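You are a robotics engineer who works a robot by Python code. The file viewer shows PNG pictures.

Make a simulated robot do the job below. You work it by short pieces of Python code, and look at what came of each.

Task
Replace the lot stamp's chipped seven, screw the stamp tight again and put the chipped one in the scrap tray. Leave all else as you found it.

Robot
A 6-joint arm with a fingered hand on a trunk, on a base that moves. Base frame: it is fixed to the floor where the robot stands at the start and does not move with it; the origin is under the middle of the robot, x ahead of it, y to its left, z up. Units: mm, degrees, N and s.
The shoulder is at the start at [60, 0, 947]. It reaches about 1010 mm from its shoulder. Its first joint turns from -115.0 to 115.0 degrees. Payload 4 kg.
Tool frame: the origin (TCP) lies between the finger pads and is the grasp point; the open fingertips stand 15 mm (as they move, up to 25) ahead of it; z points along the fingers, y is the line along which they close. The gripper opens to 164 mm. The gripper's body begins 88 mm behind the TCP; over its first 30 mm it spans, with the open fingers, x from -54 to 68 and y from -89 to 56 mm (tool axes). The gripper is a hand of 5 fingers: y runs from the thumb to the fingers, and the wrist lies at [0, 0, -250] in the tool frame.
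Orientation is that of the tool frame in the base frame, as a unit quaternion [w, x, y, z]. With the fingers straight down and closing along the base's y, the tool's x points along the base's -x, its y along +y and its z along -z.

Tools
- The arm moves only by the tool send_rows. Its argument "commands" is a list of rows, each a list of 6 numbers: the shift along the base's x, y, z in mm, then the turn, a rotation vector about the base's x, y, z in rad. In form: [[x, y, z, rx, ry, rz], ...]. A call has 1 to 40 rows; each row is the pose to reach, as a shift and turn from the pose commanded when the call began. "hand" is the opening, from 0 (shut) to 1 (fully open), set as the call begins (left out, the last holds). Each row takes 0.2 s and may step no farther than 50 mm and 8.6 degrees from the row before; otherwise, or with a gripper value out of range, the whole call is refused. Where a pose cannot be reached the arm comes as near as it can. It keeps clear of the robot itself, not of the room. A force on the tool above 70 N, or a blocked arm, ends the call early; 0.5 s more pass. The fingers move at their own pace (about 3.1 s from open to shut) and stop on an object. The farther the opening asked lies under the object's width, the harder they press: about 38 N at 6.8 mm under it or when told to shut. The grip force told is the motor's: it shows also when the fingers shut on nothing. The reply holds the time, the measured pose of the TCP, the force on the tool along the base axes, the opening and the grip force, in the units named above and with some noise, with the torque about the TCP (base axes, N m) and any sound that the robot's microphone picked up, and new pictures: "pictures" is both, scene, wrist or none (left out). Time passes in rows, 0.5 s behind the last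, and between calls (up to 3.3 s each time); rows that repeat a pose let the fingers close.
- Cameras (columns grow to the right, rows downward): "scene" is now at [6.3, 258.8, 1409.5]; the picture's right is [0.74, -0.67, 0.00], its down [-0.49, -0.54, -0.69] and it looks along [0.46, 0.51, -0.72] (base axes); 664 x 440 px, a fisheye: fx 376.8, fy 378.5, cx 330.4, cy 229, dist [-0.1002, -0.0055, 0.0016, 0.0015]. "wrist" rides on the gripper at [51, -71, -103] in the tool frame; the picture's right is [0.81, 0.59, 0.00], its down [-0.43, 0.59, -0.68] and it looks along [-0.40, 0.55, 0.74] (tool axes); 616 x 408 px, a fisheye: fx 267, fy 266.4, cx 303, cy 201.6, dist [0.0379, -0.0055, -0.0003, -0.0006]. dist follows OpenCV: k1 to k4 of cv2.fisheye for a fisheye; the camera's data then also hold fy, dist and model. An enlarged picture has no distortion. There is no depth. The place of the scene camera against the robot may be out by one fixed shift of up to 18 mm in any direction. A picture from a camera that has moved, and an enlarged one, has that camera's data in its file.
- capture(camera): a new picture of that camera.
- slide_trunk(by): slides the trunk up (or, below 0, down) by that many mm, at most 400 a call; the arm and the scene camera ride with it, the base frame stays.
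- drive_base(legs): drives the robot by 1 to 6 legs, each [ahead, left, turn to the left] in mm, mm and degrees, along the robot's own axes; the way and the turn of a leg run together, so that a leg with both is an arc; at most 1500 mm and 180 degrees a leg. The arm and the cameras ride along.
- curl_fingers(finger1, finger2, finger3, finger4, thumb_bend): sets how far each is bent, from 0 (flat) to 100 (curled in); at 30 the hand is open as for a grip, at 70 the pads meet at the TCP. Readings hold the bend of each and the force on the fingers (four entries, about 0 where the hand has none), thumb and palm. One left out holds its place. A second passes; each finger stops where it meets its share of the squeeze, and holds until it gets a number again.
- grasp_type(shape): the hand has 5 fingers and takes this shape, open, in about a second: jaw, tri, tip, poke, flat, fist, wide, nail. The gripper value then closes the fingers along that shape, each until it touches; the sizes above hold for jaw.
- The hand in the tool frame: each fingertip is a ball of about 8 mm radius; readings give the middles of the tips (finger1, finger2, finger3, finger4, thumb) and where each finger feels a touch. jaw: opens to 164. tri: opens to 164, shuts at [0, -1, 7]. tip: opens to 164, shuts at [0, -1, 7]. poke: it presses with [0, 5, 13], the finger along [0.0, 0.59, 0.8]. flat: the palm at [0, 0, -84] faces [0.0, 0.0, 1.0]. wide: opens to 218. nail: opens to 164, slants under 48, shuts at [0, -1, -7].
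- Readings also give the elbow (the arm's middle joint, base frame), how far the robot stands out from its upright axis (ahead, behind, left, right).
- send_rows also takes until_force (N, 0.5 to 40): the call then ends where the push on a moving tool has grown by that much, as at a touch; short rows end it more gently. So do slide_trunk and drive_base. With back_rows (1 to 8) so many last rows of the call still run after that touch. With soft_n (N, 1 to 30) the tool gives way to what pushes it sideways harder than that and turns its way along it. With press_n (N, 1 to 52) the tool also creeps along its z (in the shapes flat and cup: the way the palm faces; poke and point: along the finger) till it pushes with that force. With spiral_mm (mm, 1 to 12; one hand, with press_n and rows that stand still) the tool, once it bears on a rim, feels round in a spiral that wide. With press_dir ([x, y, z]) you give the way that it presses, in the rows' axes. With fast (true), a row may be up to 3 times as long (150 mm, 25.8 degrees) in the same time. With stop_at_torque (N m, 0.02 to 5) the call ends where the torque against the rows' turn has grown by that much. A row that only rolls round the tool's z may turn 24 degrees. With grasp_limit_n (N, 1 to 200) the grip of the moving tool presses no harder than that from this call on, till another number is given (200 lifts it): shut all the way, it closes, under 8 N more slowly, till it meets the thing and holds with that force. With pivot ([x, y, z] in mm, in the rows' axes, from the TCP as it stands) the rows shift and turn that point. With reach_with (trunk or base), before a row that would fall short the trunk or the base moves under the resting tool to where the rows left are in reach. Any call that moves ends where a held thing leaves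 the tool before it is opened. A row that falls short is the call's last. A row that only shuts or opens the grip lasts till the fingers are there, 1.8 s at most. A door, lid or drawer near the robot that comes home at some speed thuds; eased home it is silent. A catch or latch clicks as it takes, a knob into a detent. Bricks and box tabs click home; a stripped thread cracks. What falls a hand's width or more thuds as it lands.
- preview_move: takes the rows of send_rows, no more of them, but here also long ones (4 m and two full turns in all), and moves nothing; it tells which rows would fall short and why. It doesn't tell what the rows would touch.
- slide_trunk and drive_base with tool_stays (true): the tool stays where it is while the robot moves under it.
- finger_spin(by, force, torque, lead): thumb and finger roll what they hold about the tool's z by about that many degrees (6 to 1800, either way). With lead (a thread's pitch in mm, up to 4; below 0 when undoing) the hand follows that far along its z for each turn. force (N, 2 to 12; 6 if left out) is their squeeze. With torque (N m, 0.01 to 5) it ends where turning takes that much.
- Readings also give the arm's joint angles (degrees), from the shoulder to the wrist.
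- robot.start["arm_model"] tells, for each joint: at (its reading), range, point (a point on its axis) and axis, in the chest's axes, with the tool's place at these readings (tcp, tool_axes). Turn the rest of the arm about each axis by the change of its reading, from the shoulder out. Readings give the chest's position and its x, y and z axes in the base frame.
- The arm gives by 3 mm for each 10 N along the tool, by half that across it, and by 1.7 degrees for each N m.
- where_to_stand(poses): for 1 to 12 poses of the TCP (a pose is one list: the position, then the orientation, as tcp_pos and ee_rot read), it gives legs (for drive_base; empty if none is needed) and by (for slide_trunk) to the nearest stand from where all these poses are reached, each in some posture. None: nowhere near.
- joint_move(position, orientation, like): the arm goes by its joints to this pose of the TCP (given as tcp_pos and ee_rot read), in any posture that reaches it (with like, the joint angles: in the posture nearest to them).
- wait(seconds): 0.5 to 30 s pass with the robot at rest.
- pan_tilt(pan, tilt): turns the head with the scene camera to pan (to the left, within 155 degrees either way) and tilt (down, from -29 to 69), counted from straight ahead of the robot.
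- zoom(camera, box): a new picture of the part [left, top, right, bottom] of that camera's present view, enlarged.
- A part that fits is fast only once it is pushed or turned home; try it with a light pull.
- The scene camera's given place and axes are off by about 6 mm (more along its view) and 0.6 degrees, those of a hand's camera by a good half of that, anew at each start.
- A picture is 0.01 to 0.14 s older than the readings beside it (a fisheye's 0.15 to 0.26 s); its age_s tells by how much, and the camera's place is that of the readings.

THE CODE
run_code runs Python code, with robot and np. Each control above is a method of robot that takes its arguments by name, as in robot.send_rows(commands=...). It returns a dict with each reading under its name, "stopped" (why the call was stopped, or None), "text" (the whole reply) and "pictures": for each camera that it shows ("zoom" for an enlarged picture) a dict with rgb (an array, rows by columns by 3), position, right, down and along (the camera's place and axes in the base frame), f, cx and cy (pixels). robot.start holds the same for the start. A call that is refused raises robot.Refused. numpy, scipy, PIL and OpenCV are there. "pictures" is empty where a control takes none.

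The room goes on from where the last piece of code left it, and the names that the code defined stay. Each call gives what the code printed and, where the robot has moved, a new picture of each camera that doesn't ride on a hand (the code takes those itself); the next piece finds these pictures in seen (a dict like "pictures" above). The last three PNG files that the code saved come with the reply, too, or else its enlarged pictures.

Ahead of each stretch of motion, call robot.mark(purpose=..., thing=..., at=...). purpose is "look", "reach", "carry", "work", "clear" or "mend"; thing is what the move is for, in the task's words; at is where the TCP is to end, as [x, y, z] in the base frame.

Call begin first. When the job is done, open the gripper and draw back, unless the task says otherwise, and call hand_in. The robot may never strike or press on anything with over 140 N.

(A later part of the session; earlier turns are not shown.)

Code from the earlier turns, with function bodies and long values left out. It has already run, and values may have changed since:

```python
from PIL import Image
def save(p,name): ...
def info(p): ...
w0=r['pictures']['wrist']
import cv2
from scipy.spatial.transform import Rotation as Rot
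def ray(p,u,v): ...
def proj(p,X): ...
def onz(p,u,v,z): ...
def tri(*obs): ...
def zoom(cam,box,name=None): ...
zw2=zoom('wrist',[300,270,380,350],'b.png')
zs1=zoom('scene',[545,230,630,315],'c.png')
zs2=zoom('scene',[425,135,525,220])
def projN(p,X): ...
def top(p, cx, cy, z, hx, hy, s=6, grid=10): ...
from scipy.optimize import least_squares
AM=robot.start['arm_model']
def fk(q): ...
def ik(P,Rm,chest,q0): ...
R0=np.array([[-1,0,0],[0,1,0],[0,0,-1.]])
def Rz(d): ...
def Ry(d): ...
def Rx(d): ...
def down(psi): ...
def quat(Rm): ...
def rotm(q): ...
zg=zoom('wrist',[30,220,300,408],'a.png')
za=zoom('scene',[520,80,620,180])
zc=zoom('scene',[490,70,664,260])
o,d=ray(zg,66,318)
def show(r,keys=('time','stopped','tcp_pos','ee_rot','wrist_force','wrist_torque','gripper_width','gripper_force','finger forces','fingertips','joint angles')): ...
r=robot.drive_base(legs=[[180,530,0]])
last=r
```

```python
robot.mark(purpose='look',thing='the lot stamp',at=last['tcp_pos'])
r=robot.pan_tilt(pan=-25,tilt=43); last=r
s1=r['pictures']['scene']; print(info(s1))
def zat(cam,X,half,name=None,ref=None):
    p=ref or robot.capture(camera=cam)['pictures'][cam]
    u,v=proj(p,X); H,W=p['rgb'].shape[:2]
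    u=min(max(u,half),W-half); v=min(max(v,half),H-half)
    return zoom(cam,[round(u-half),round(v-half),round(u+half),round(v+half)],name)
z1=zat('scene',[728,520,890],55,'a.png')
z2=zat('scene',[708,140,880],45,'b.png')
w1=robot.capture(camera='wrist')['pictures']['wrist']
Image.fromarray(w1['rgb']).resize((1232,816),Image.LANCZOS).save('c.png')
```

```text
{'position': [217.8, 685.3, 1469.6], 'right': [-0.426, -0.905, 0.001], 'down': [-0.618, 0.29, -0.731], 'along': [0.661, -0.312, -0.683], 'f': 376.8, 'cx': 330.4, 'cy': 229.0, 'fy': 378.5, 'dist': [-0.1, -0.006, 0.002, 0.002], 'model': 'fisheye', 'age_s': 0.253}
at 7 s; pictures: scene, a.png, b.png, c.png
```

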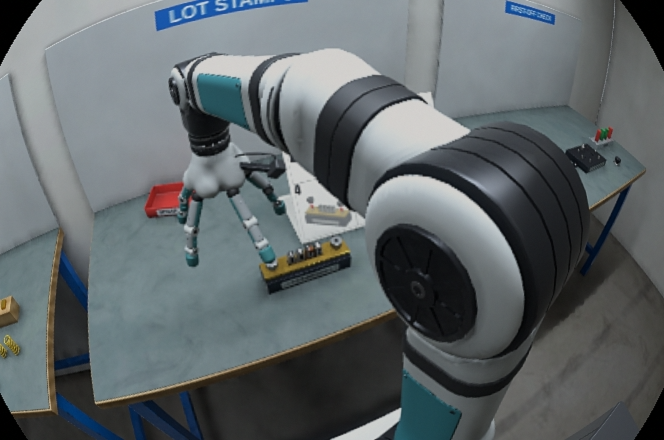

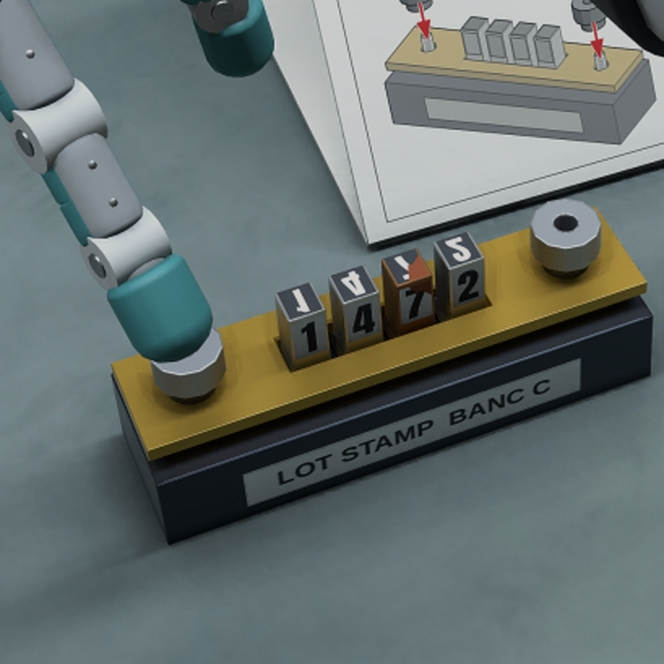

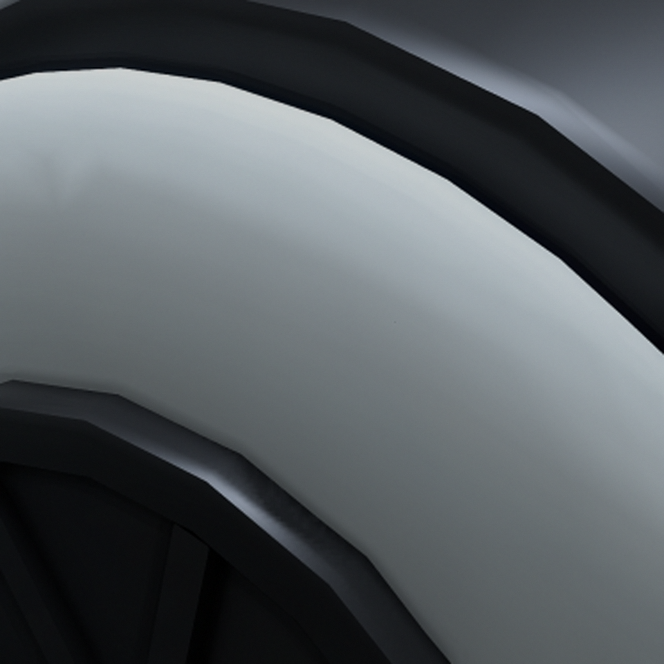

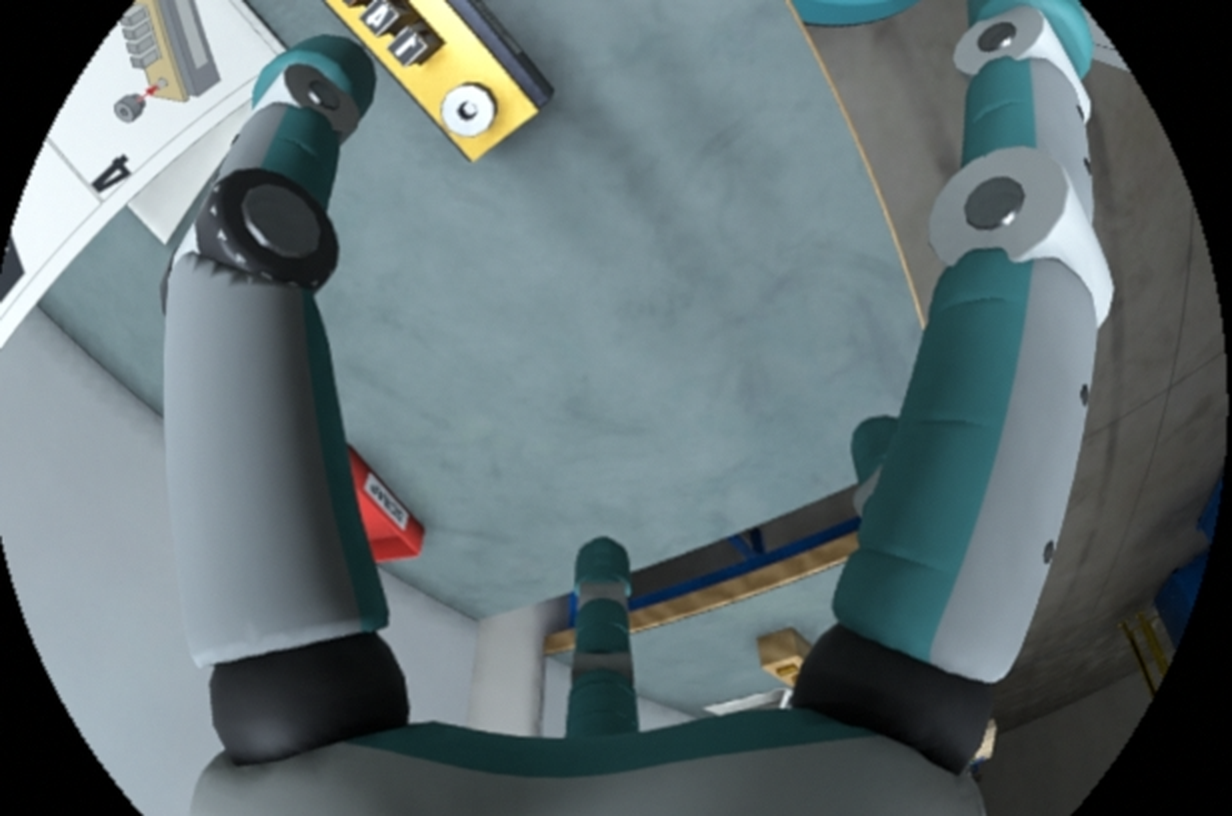

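```python
zw3=zoom('wrist',[165,0,285,100],'a.png'); print(info(zw3)); print(info(w1))
```

```text
{'position': [641.1, 572.4, 1172.2], 'right': [-0.807, 0.59, 0.0], 'down': [0.436, 0.596, 0.674], 'along': [0.398, 0.544, -0.739], 'f': 978.2, 'cx': 684.9, 'cy': 1004.6, 'age_s': 0.21}
{'position': [641.1, 572.4, 1172.2], 'right': [-0.807, 0.59, 0.0], 'down': [0.436, 0.596, 0.674], 'along': [0.398, 0.544, -0.739], 'f': 267.0, 'cx': 303.0, 'cy': 201.6, 'fy': 266.4, 'dist': [0.038, -0.006, -0.0, -0.001], 'model': 'fisheye', 'age_s': 0.21}
at 7 s; pictures: a.png
```

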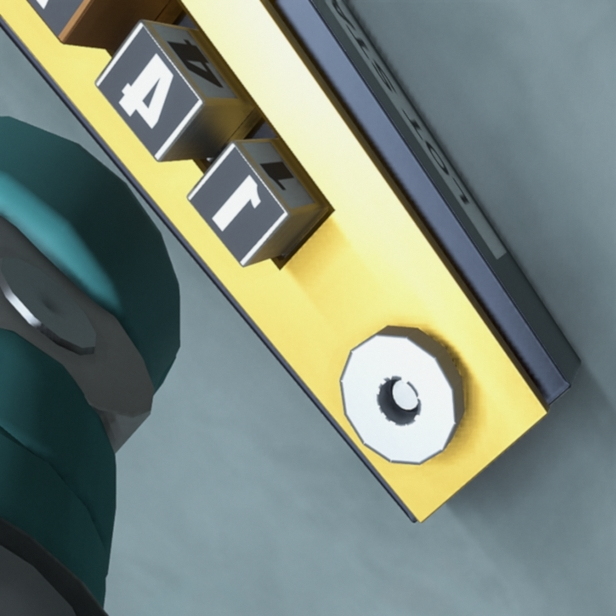

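```python
print('nutL ww',tri((zw2,354,493),(zw3,398,399)))
print('nutL w3 s0',tri((zs2,187,227),(zw3,398,399)))
print('nutR ss',tri((zs2,482,376),(z1,566,222)))
print('plateFL ww',tri((zw2,435,434),(zw3,548,410)))
print('plateFL ss',tri((zs2,107,262),(z1,148,452)))
print('plateFL w3 s1',tri((z1,148,452),(zw3,548,410)))
print('plateFL all',tri((z1,148,452),(zw3,548,410),(zs2,107,262),(zw2,435,434)))
print('plateFR ss',tri((zs2,485,463),(z1,647,285)))
print('botFL ww',tri((zw2,429,295),(zw3,580,363)))
print('botFL ss',tri((zs2,81,343),(z1,169,543)))
print('botFR ss',tri((zs2,443,547),(z1,651,376)))
print('1 top ww',tri((zw2,293,465),(zw3,238,203)))
print('1 top ss',tri((zs2,272,260),(z1,301,301)))
print('2 top ss',tri((zs2,395,321),(z1,459,248)))
a=top(zw3,731,560,910,40,100); b=top(z1,731,520,910,40,100)
Image.fromarray(np.vstack([a,b])).save('a.png')
```

```text
nutL ww (array([721.1, 572.4, 922.7]), [1.35, 1.35])
nutL w3 s0 (array([715.8, 579.4, 921.8]), [7.68, 7.68])
nutR ss (array([705.3, 441.5, 926.2]), [1.5, 1.5])
plateFL ww (array([699.8, 595.4, 902.6]), [1.06, 1.06])
plateFL ss (array([685. , 604.1, 906.2]), [1.62, 1.62])
plateFL w3 s1 (array([703. , 598.8, 885.9]), [1.71, 1.71])
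plateFL all (array([698.2, 602.2, 897.9]), [3.4, 6.26, 8.78, 5.89])
plateFR ss (array([682.6, 420.2, 906.4]), [1.32, 1.32])
botFL ww (array([694.5, 596.3, 856.7]), [0.43, 0.43])
botFL ss (array([680. , 603.5, 863.1]), [1.38, 1.38])
botFR ss (array([677.5, 419.4, 863.2]), [0.88, 0.88])
1 top ww (array([720.5, 531.1, 925.7]), [1.3, 1.3])
1 top ss (array([705.8, 540.6, 930.4]), [1.24, 1.24])
2 top ss (array([705.9, 482.3, 930.6]), [1.33, 1.33])
at 7 s; pictures: a.png
```

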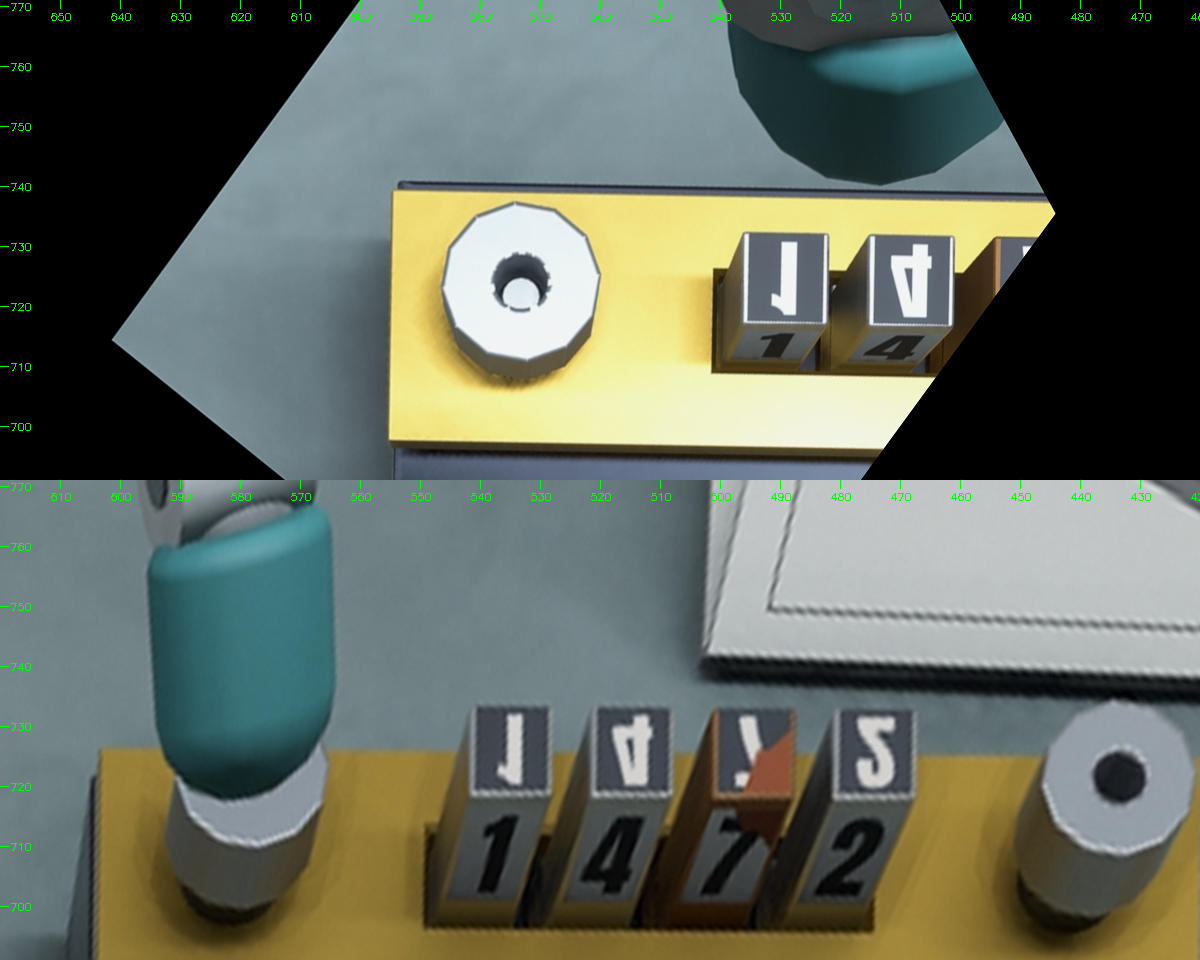

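```python
from scipy.spatial.transform import Slerp
def meas(n=8):
    P=[];Q=[];F=[];T=[]
    for i in range(n):
        r=robot.capture(camera='wrist')
        if 'tcp_pos' not in r: return np.array(last['tcp_pos']),rotm(last['ee_rot'])
        P.append(r['tcp_pos']); Q.append(rotm(r['ee_rot']))
    return np.mean(P,0),Rot.from_matrix(np.array(Q)).mean().as_matrix()
r=robot.capture(camera='wrist'); print([k for k in r]); 
for i in range(4): print(np.array(robot.capture(camera='wrist')['pictures']['wrist']['position']).tolist())
def path_rows(P0,Rs,wps,step=40,astep=7.5,ease=True):
    # wps: list of (P,R); rows along the polyline, corners rounded by smoothing
    Ps=[np.array(P0,float)]+[np.array(w[0],float) for w in wps]; Rr=[Rs]+[w[1] for w in wps]
    L=[0]
    for i in range(1,len(Ps)):
        a=np.degrees(Rot.from_matrix(Rr[i]@Rr[i-1].T).magnitude())
        L.append(L[-1]+max(np.linalg.norm(Ps[i]-Ps[i-1])/step,a/astep,1e-3))
    L=np.array(L); tot=L[-1]
    if ease and tot>2:
        n=int(np.ceil(tot))+1; w=np.ones(n); w[0]=.5; w[-1]=.5
    else:
        n=max(1,int(np.ceil(tot))); w=np.ones(n)
    s=np.cumsum(w)/w.sum()*tot
    sl=Slerp(L,Rot.from_matrix(np.array(Rr))); rows=[]
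    for t in np.clip(s,0,tot):
        P=np.array([np.interp(t,L,[p[k] for p in Ps]) for k in range(3)])
        rows.append(np.r_[P-Ps[0],Rot.from_matrix(sl(t).as_matrix()@Rs.T).as_rotvec()].tolist())
    return rows
def go(wps,step=40,astep=7.5,hold=0,ease=True,**kw):
    global last
    P0,Rs=np.array(last['tcp_pos'],float),rotm(last['ee_rot'])
    rows=path_rows(P0,Rs,wps,step,astep,ease); rows+= [rows[-1]]*hold
    last=robot.send_rows(commands=rows,**kw); return last
def brief(r=None):
    r=r or last
    Rm=rotm(r['ee_rot']); e=Rot.from_matrix(Rm@down(-90).T).as_rotvec(degrees=True)
    print('t',r['time'],'stop',r['stopped'],'tcp',r['tcp_pos'],'rot',e,'F',r['wrist_force'],'T',r['wrist_torque'],'w',r['gripper_width'],'g',r['gripper_force'],'ff',r['finger forces'])
views={'w0':(w0,np.array(robot.start['tcp_pos']),rotm(robot.start['ee_rot'])),'w1':(w1,np.array(last['tcp_pos']),rotm(last['ee_rot']))}
robot.mark(purpose='reach',thing="the stamp's left nut",at=[721,572,985])
r=go([([721,572,985],down(-90))],hand=0.28); print(r['text'])
w2=robot.capture(camera='wrist')['pictures']['wrist']
Image.fromarray(w2['rgb']).resize((1232,816),Image.LANCZOS).save('a.png')
z3=zat('scene',[721,520,930],60,'b.png')
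```

```text
['stopped', 'text', 'taken', 'pictures']
[641.1, 572.4, 1172.2]
[641.1, 572.4, 1172.2]
[641.1, 572.4, 1172.2]
[641.1, 572.4, 1172.2]
time: 10.9
tcp_pos: [722.8, 571.7, 987.9]
ee_rot: [-0.002, 0.709, 0.706, -0.001]
wrist_force: [-0.4, -0.1, -0.3]
wrist_torque: [-0.04, -0.03, -0.02]
gripper_width: 45.7
gripper_force: 0.0
shape: tip
bend: [0.0, 59.0, 59.0, 0.0, 59.0]
finger forces: [0.0, 0.0, 0.0, 0.0, 0.1, 0.1]
fingertips: [[113.7, -37.1, -10.9], [18.1, 24.9, 6.5], [-17.6, 25.4, 7.5], [-112.9, -36.4, -11.4], [-0.3, -30.7, 6.2]]
joint angles: [-3.8, 7.6, 0.0, 103.1, 0.2, 69.4, 3.8]
elbow: [330.2, 546.6, 1346.5]
joints allow a turn about the tool's z of: [160.0, -170.0]
trunk travel left (down, up): [-529.0, 461.0]
robot x, y, heading: [184.8, 542.4, -0.1]
stands out: [600.0, 342.0, 320.0, 319.0]
chest position: [186.1, 541.6, 1000.1]
chest axes: [[1.0, -0.0032, -0.001], [0.0032, 1.0, -0.0009], [0.0011, 0.0009, 1.0]]
head pan, tilt: [-25.0, 43.0]
at 11 s; pictures: scene, a.png, b.png
```

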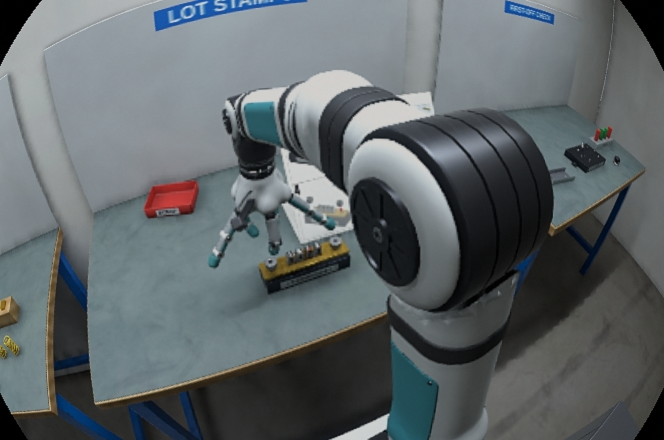

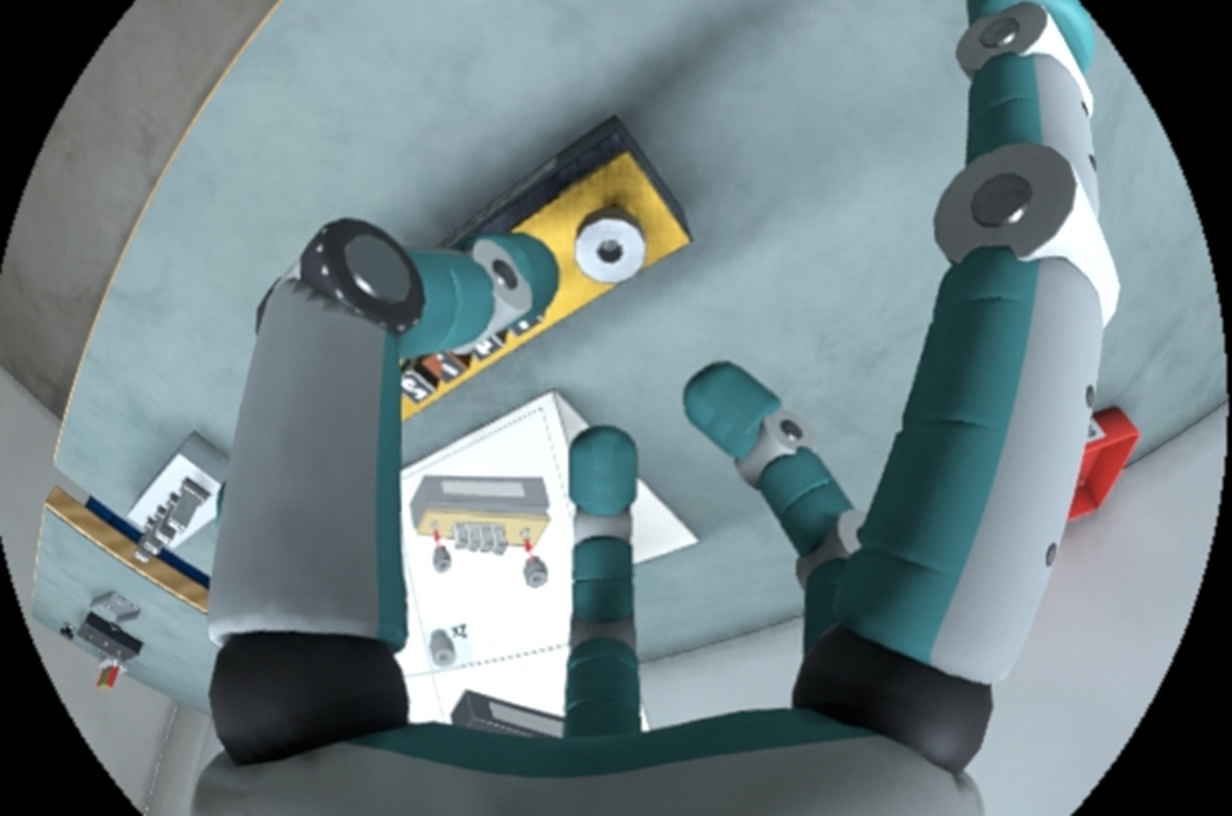

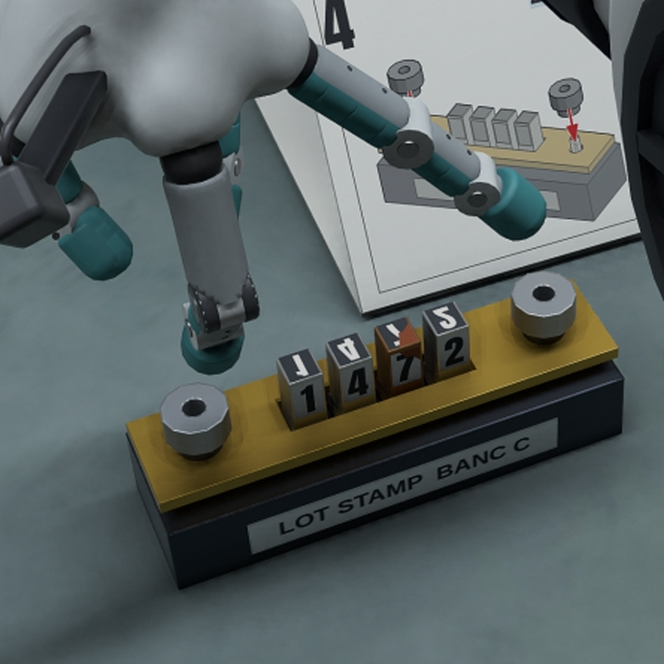

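```python
views['w2']=(w2,np.array(last['tcp_pos']),rotm(last['ee_rot']))
zw4=zoom('wrist',[255,50,355,150],'a.png')
zw5=zoom('wrist',[190,140,290,240],'b.png')
zw6=zoom('wrist',[225,105,405,285],'c.png')
print(info(w2)); print(zw4['position'],zw4['right'],zw4['down'],zw4['along'])
for k,(p,P,Rm) in views.items():
    print(k,Rm.T@(np.array(p['position'])-P), np.round(Rm.T@np.array([p['right'],p['down'],p['along']]).T,4).tolist())
```

```text
{'position': [651.5, 622.8, 1090.2], 'right': [0.592, 0.806, -0.002], 'down': [0.596, -0.437, 0.673], 'along': [0.542, -0.4, -0.739], 'f': 267.0, 'cx': 303.0, 'cy': 201.6, 'fy': 266.4, 'dist': [0.038, -0.006, -0.0, -0.001], 'model': 'fisheye', 'age_s': 0.19}
[ 651.5  622.8 1090.2] [ 0.6  0.8 -0. ] [ 0.6 -0.4  0.7] [ 0.5 -0.4 -0.7]
w0 [  52.1  -71.4 -102.3] [[0.8094, -0.4322, -0.3974], [0.5872, 0.5959, 0.5478], [-0.0001, -0.6768, 0.7362]]
w1 [  51.9  -70.8 -103. ] [[0.8084, -0.4349, -0.3966], [0.5886, 0.5957, 0.5466], [-0.0015, -0.6754, 0.7376]]
w2 [  50.9  -71.9 -101.9] [[0.8085, -0.4334, -0.3983], [0.5887, 0.5954, 0.5469], [0.0001, -0.6765, 0.7363]]
at 11 s; pictures: a.png, b.png, c.png
```

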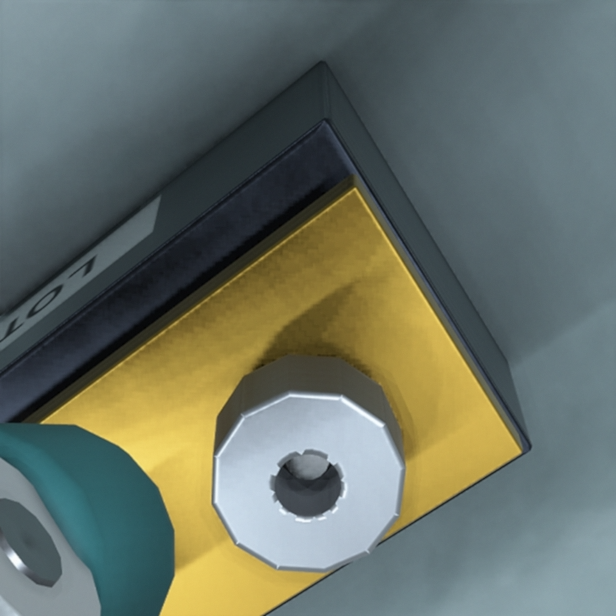

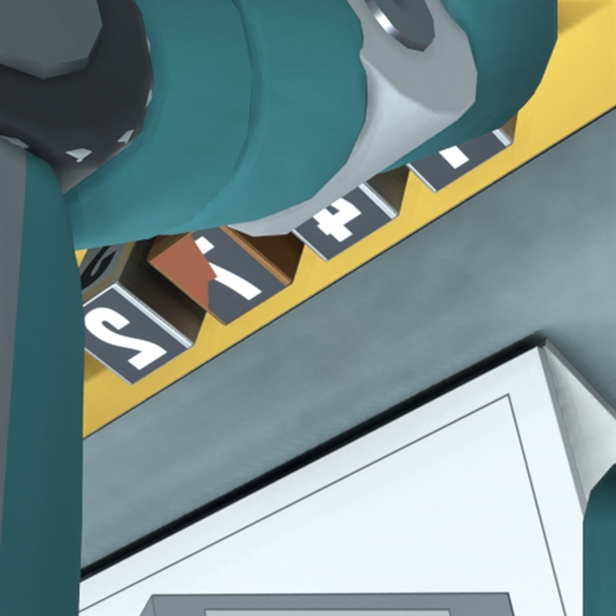

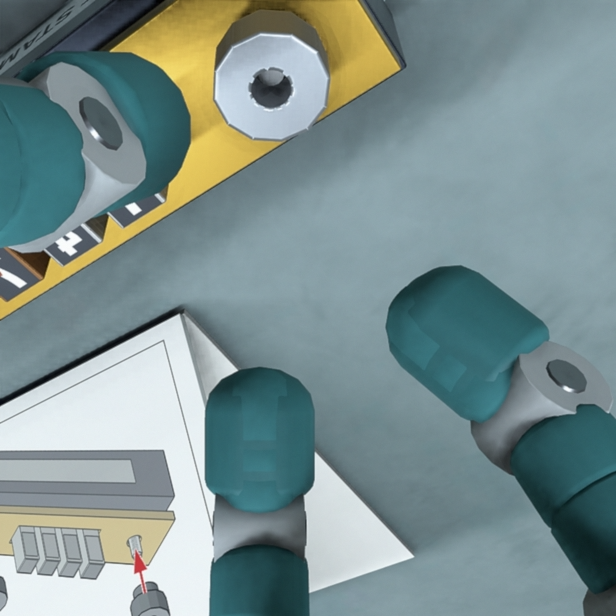

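```python
CAM_T=np.array([51.5,-71.3,-102.5])
CAM_R=np.array([[0.8088,-0.4335,-0.3974],[0.5882,0.5957,0.5471],[-0.0003,-0.6763,0.7367]]); U,_,Vt=np.linalg.svd(CAM_R); CAM_R=U@Vt
def camR(p): return np.array([p['right'],p['down'],p['along']]).T
def toolof(p):
    Rt=camR(p)@CAM_R.T; return np.array(p['position'])-Rt@CAM_T, Rt
def corr(p,he,dv=None):
    Pt,Rt=toolof(p); q=dict(p)
    Rc=Rt@Rot.from_rotvec(np.radians(he[3:6])).as_matrix()@CAM_R
    pos=Pt+Rt@(CAM_T+he[:3])
    if dv is not None: pos=pos+dv[:3]; Rc=Rot.from_rotvec(np.radians(dv[3:6])).as_matrix()@Rc
    q['position']=pos; q['right'],q['down'],q['along']=Rc.T; return q
def corrS(p,dv):
    q=dict(p); q['position']=np.array(p['position'])+dv[:3]
    q['right'],q['down'],q['along']=(Rot.from_rotvec(np.radians(dv[3:6])).as_matrix()@camR(p)).T; return q
names=['x','y','yaw','z0','L','W','H','PL','PW','PZ','NS','NZ','TP','TW','TD','TZ']
x0=np.array([721,500,0,856,186,52,34,186,42,46,142,66,20,14,15,70.])
def SP(g,n):
    G=dict(zip(names,g)); sx={'F':-1,'B':1}; sy={'L':1,'R':-1}
    k=n[0]
    if k=='b': l=[sx[n[1]]*G['W']/2,sy[n[2]]*G['L']/2,0]
    elif k=='t': l=[sx[n[1]]*G['W']/2,sy[n[2]]*G['L']/2,G['H']]
    elif k=='p': l=[sx[n[1]]*G['PW']/2,sy[n[2]]*G['PL']/2,G['PZ']]
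    elif k=='n': l=[0,sy[n[1]]*G['NS']/2,G['NZ']]
    else:
        yc={'1':1.5,'4':.5,'7':-.5,'2':-1.5}[k]*G['TP']
        l=[0,yc,G['TZ']] if len(n)==1 else [sx[n[1]]*G['TD']/2,yc+sy[n[2]]*G['TW']/2,G['TZ']]
    return np.array([G['x'],G['y'],G['z0']])+Rz(G['yaw'])@np.array(l,float)
OBS=[]
def add(view,p,d):
    for n,uv in d.items(): OBS.append((view,p,n,np.array(uv,float)))
add('w0',zw2,{'bFL':(429,295),'tFL':(444,393),'pFL':(435,434),'nL':(354,493),'1':(293,465),'2':(192,405),'bFR':(141,65),'tFR':(147,171),'pFR':(130,217)})
add('w1',zw3,{'bFL':(580,363),'tFL':(569,384),'pFL':(548,410),'pBL':(421,521),'nL':(398,399),'1FR':(236,140),'1FL':(287,211),'1BL':(243,266),'1BR':(188,196),'4FR':(140,19),'4FL':(204,101),'4BL':(159,160),'4BR':(95,84)})
add('w2',zw4,{'bFL':(322,61),'tFL':(327,121),'pFL':(355,187),'pBL':(524,451),'nL':(308,484)})
add('w2',zw5,{'1BL':(511,143),'1BR':(435,192),'4BL':(397,214),'4BR':(326,260),'7BL':(292,281),'7BR':(225,324),'7FR':(149,260),'2FL':(117,284),'2BL':(191,345),'2BR':(131,384)})
add('s0',zs2,{'bFR':(443,547),'bFL':(81,343),'tFR':(467,482),'tFL':(96,287),'pFR':(485,463),'pFL':(107,262),'pBR':(541,419),'nL':(187,227),'nR':(482,376),'2':(395,321),'1':(272,260)})
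add('s1',z3,{'bFL':(180,588),'bFR':(622,433),'tFL':(174,533),'tFR':(624,375),'pFL':(161,504),'pFR':(618,350),'pBL':(127,425),'nL':(192,407),'nR':(542,293),'1':(300,365),'2':(445,315)})
def bundle(verbose=True):
    global G,HE,DV
    vs=sorted({o[0] for o in OBS})
    def unpack(x): return x[:len(x0)],x[len(x0):len(x0)+6],{v:x[len(x0)+6+6*i:len(x0)+12+6*i] for i,v in enumerate(vs)}
    def res(x,raw=False):
        g,he,dv=unpack(x); out=[]; cache={}
        for v,p,n,uv in OBS:
            if id(p) not in cache: cache[id(p)]=corr(p,he,dv[v]) if v[0]=='w' else corrS(p,dv[v])
            out.append((proj(cache[id(p)],SP(g,n))-uv)/1.5)
        if raw: return out
        out.append(he/np.array([2.5,2.5,2.5,.3,.3,.3]))
        for v in vs: out.append(dv[v]/(np.array([.6,.6,.6,.1,.1,.1])*(4 if v=='w0' else 1) if v[0]=='w' else np.array([12,12,12,.6,.6,.6])))
        return np.concatenate(out)
    s=least_squares(res,np.r_[x0,np.zeros(6+6*len(vs))],loss='soft_l1',f_scale=2)
    G,HE,DV=unpack(s.x); sd=np.sqrt(np.diag(np.linalg.inv(s.jac.T@s.jac)))
    if verbose:
        print({n:(round(v,2),round(e,1)) for n,v,e in zip(names,G.tolist(),sd.tolist())}); print('HE',np.round(HE,2).tolist(),sd[len(x0):len(x0)+6])
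        for v in vs: print(v,np.round(DV[v],2).tolist())
        rr=res(s.x,True); print('rms px',1.5*np.sqrt(np.mean(np.square(rr))),[(o[0],o[2],np.round(e*1.5,1).tolist()) for o,e in zip(OBS,rr) if np.linalg.norm(e)>2.5])
bundle(); print(SP(G,'nL'),SP(G,'nR'),SP(G,'7'))
def circ(im,p,X,rad,col):
    u,v=proj(p,X); d=np.linalg.norm(np.array(X)-p['position'])
    cv2.circle(im,(int(round(u)),int(round(v))),int(round(rad*p['f']/d)),col,1); cv2.circle(im,(int(round(u)),int(round(v))),2,col,-1)
im=zw6['rgb'].copy(); Pt,Rt=toolof(zw6)
for t in last['fingertips']:
    circ(im,zw6,Pt+Rt@t,8,(255,0,0)); circ(im,corr(zw6,HE),Pt+Rt@t,8,(255,255,0))
Image.fromarray(im).save('a.png'); print(Pt)
```

```text
{'x': (719.95, 0.8), 'y': (502.53, 0.8), 'yaw': (-0.88, 0.2), 'z0': (854.3, 2.9), 'L': (188.08, 1.0), 'W': (55.02, 0.5), 'H': (33.31, 0.4), 'PL': (188.54, 1.0), 'PW': (43.39, 0.3), 'PZ': (44.53, 0.5), 'NS': (143.44, 0.8), 'NZ': (64.93, 0.5), 'TP': (19.95, 0.1), 'TW': (13.2, 0.1), 'TD': (14.08, 0.2), 'TZ': (69.11, 0.5)}
HE [-0.72, 1.83, 0.29, 0.18, 0.12, -0.13] [0.9 1.  2.4 0.2 0.2 0.2]
s0 [-1.25, -15.41, 3.75, 0.21, -0.0, -0.15]
s1 [-3.67, -5.04, 2.91, 0.29, -0.5, -0.32]
w0 [-0.28, 1.72, -1.51, 0.03, 0.03, -0.09]
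w1 [0.02, -0.02, 0.44, -0.03, 0.01, -0.01]
w2 [0.01, -0.04, -0.36, -0.0, -0.01, 0.03]
rms px 1.3092400375574382 [('s0', 'tFR', [2.3, 6.7]), ('s1', 'tFL', [-4.0, 0.8])]
[721.1 574.2 919.2] [718.8 430.8 919.2] [719.8 492.6 923.4]
[722.1 571.  987.4]
at 11 s; pictures: a.png
```

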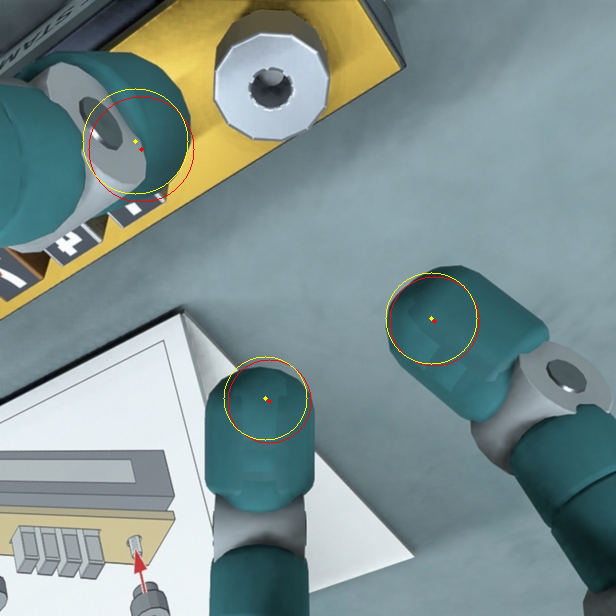

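```python
def here():
    p=robot.capture(camera='wrist')['pictures']['wrist']; P,Rm=toolof(p)
    P2,R2=np.array(last['tcp_pos']),rotm(last['ee_rot'])
    return (P+P2)/2, Rot.from_matrix(np.array([Rm,R2])).mean().as_matrix()
def go(wps,step=40,astep=7.5,hold=0,ease=True,start=None,**kw):
    global last
    P0,Rs=start or here()
    rows=path_rows(P0,Rs,wps,step,astep,ease); rows+= [rows[-1]]*hold
    last=robot.send_rows(commands=rows,**kw); return last
print(here()[0])
RD=down(-90.9)
robot.mark(purpose='reach',thing="the stamp's left nut",at=[721.1,574.2,920.5])
go([([721.1,574.2,950],RD),([721.1,574.2,920.5],RD)],step=18); brief(); print(here()[0])
zw7=zoom('wrist',[245,100,365,220],'a.png')
z4=zat('scene',[721,560,910],35,'b.png')
```

```text
[722.5 571.4 987.6]
t 12.4 stop None tcp [718.3, 574.4, 922.0] rot [-0.2 -0.1 -0.6] F [0.9, -0.6, 0.6] T [0.02, -0.02, -0.02] w 45.7 g 0.2 ff [0.0, 0.1, 0.1, 0.1, 0.0, 0.1]
[718.5 573.8 922. ]
at 12 s; pictures: scene, a.png, b.png
```

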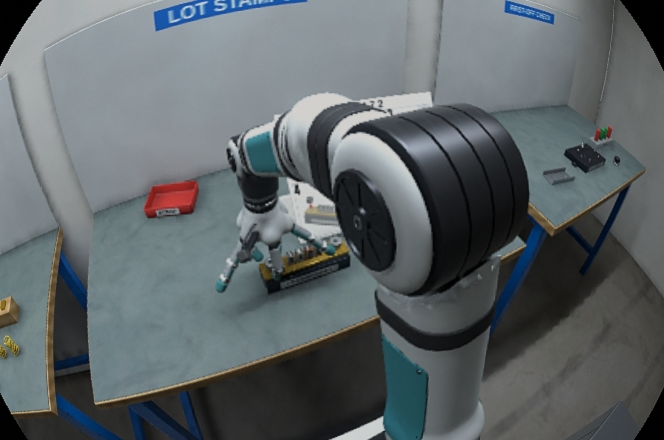

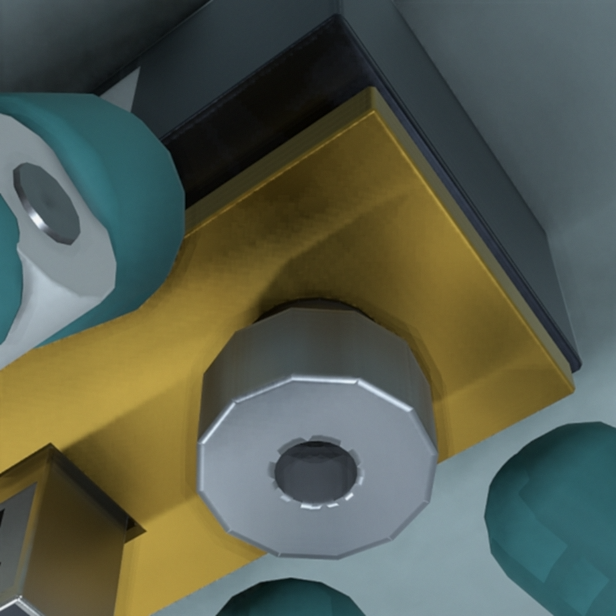

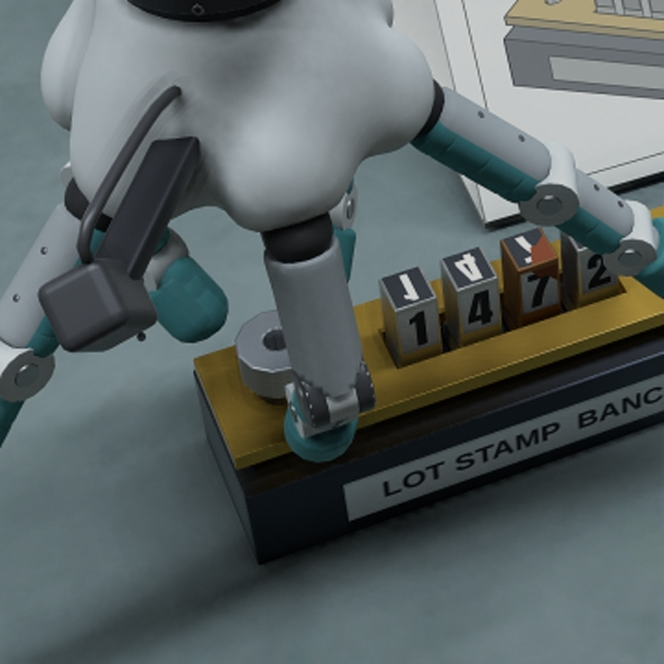

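```python
p=robot.capture(camera='wrist'); print(p['text']); print(toolof(p['pictures']['wrist'])[0], toolof(zw7)[0])
add('w3',zw7,{'tFL':(338,16),'pFL':(375,112),'pBL':(574,391),'tBL':(580,366),'nL':(316,472),'1FL':(18,601)})
bundle(); print(SP(G,'nL'),SP(G,'nR'),SP(G,'7'))
q=corr(zw7,HE,DV['w3']); 
for uv in [(198,446),(233,402),(295,378),(360,381),(414,409),(437,457)]: X=onz(q,*uv,SP(G,'nL')[2]); print(X,np.linalg.norm(X-SP(G,'nL')))
```

```text
taken
[718.8 573.2 922.1] [718.8 573.2 922.1]
{'x': (719.9, 0.7), 'y': (502.9, 0.8), 'yaw': (-0.87, 0.2), 'z0': (855.58, 2.8), 'L': (187.54, 0.9), 'W': (54.69, 0.4), 'H': (32.98, 0.4), 'PL': (187.81, 0.9), 'PW': (42.98, 0.3), 'PZ': (44.63, 0.4), 'NS': (142.91, 0.7), 'NZ': (64.7, 0.5), 'TP': (19.86, 0.1), 'TW': (13.12, 0.1), 'TD': (14.04, 0.1), 'TZ': (68.99, 0.5)}
HE [-0.87, 1.85, 0.24, 0.16, 0.1, -0.16] [0.8 0.9 2.4 0.2 0.2 0.2]
s0 [1.22, -13.99, 3.34, 0.18, -0.0, -0.14]
s1 [-1.96, -5.46, 2.14, 0.31, -0.5, -0.31]
w0 [-0.17, 3.13, -0.98, -0.01, -0.03, -0.12]
w1 [0.01, -0.07, 0.55, -0.03, 0.01, -0.02]
w2 [0.06, 0.07, 0.08, 0.01, -0.02, 0.02]
w3 [-0.05, -0.12, -0.59, -0.01, 0.02, 0.03]
rms px 1.325669259754821 [('s0', 'tFR', [2.2, 7.4]), ('s1', 'tFL', [-4.1, 1.3])]
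[721.  574.3 920.3] [718.8 431.5 920.3] [719.8 493.  924.6]
[710.8 566.7 920.3] 12.70963068409915
[708.6 573.1 920.3] 12.488633052045115
[709.9 579.8 920.3] 12.385131776013791
[714.  584.7 920.3] 12.541422716499314
[720.1 587.1 920.3] 12.815375125138905
[726.7 585.6 920.3] 12.654930559183322
at 12 s; pictures: none, as the robot has not moved
```

```python
def rel(d,n=1,hold=0,rv=(0,0,0),**kw):
    global last
    rows=[(np.r_[np.array(d,float),np.radians(rv)]*(i+1)/n).tolist() for i in range(n)]; rows+=[rows[-1]]*hold
    last=robot.send_rows(commands=rows,**kw); return last
robot.mark(purpose='reach',thing="the stamp's left nut",at=[721,574.3,921.5])
rel([2.5,0.5,0],n=1,hand=0.19); brief(); print(here()[0], last['fingertips'])
zw8=zoom('wrist',[245,100,365,220],'a.png')
def intool(p,uv,z):
    q=corr(p,HE); Pt,Rt=toolof(p); X=onz(q,*uv,z); return X,Rt.T@(X-Pt)
```

```text
t 13.0 stop None tcp [721.5, 576.2, 922.5] rot [-0.2 -0.2 -0.6] F [-0.4, 0.2, -0.5] T [-0.01, 0.02, -0.02] w 35.6 g 0.1 ff [0.0, 0.0, 0.0, 0.0, 0.0, 0.0]
[721.5 574.8 922.2] [[113.7, -37.1, -10.9], [15.7, 21.9, 7.3], [-14.7, 21.7, 7.5], [-112.9, -36.4, -11.4], [0.0, -26.5, 6.4]]
at 13 s; pictures: scene, a.png
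```

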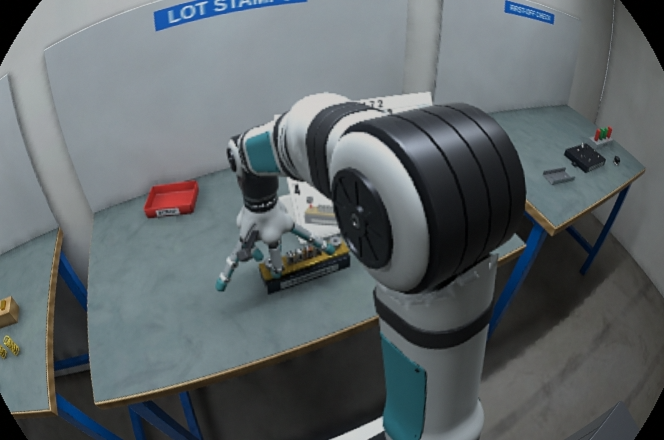

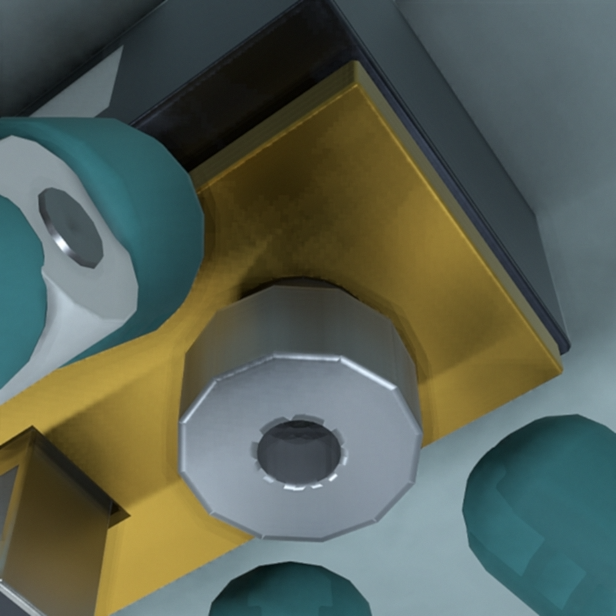

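```python
X,t=intool(zw8,(299,452),920.3); print(X,t)
if np.hypot(t[0],t[1])<1.5:
    robot.mark(purpose='work',thing="the stamp's left nut",at=[721,574.3,923])
    last=robot.finger_spin(by=-360,force=10,lead=-1.25); print(last['text'])
    zw9=zoom('wrist',[245,100,365,220],'a.png')
    z5=zat('scene',[721,560,910],35,'b.png')
```

```text
[720.6 574.7 920.3] [ 1.3 -0.8  1.5]
at 13 s; pictures: none, as the robot has not moved
```

```python
robot.mark(purpose='work',thing="the stamp's left nut",at=[721,574.3,923])
last=robot.finger_spin(by=-360,force=10,lead=-1.25); print(last['text'])
zw9=zoom('wrist',[245,100,365,220],'a.png')
z5=zat('scene',[721,560,910],35,'b.png')
```

```text
time: 76.0
tcp_pos: [723.1, 574.4, 931.5]
ee_rot: [-0.005, 0.995, -0.101, -0.014]
wrist_force: [-0.3, -0.1, -0.3]
mean force: [0.3, -0.68, -0.14]
wrist_torque: [-0.01, 0.0, -0.01]
gripper_width: 37.0
gripper_force: 0.1
shape: tip
bend: [0.0, 61.0, 61.0, 0.0, 61.0]
finger forces: [0.0, 0.0, 0.1, 0.0, 0.0, 0.1]
fingertips: [[111.5, -35.4, -10.9], [15.9, 22.1, 6.4], [-14.7, 21.7, 7.5], [-111.4, -36.2, -8.6], [-0.4, -27.1, 6.8]]
joint angles: [-3.8, 11.8, 0.0, 106.3, 0.9, 63.3, 104.7]
elbow: [353.4, 547.4, 1340.0]
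trunk travel left (down, up): [-529.0, 461.0]
robot x, y, heading: [184.8, 542.4, -0.1]
stands out: [668.0, 342.0, 320.0, 319.0]
chest position: [186.2, 541.6, 1000.1]
chest axes: [[1.0, -0.0032, -0.0012], [0.0032, 1.0, -0.0009], [0.0012, 0.0009, 1.0]]
head pan, tilt: [-25.0, 43.0]
fingers rolled: -360.0
strokes: 7
at 76 s; pictures: scene, a.png, b.png
```

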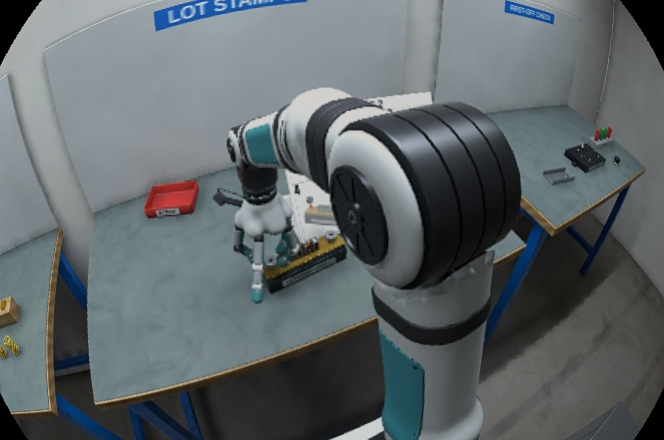

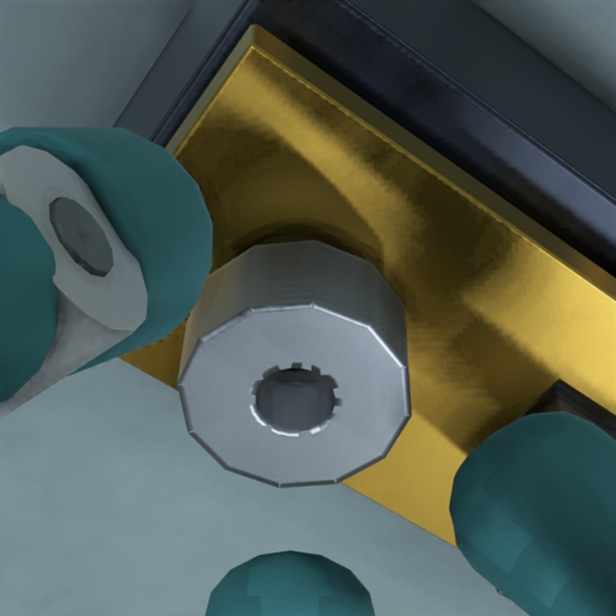

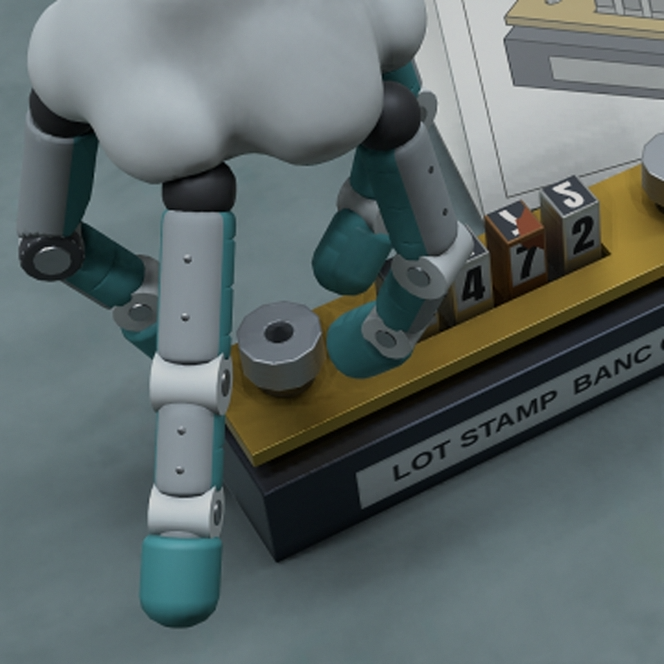

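```python
z6=zat('scene',[721,520,900],60,'a.png')
w=robot.capture(camera='wrist')['pictures']['wrist']
Image.fromarray(w['rgb']).resize((1232,816),Image.LANCZOS).save('b.png')
qs=corrS(z6,DV['s1']); q3=corrS(z3,DV['s1'])
Image.fromarray(np.vstack([top(q3,725,500,900.2,50,110,s=5),top(qs,725,500,900.2,50,110,s=5)])).save('c.png')
```

```text
at 76 s; pictures: a.png, b.png, c.png
```

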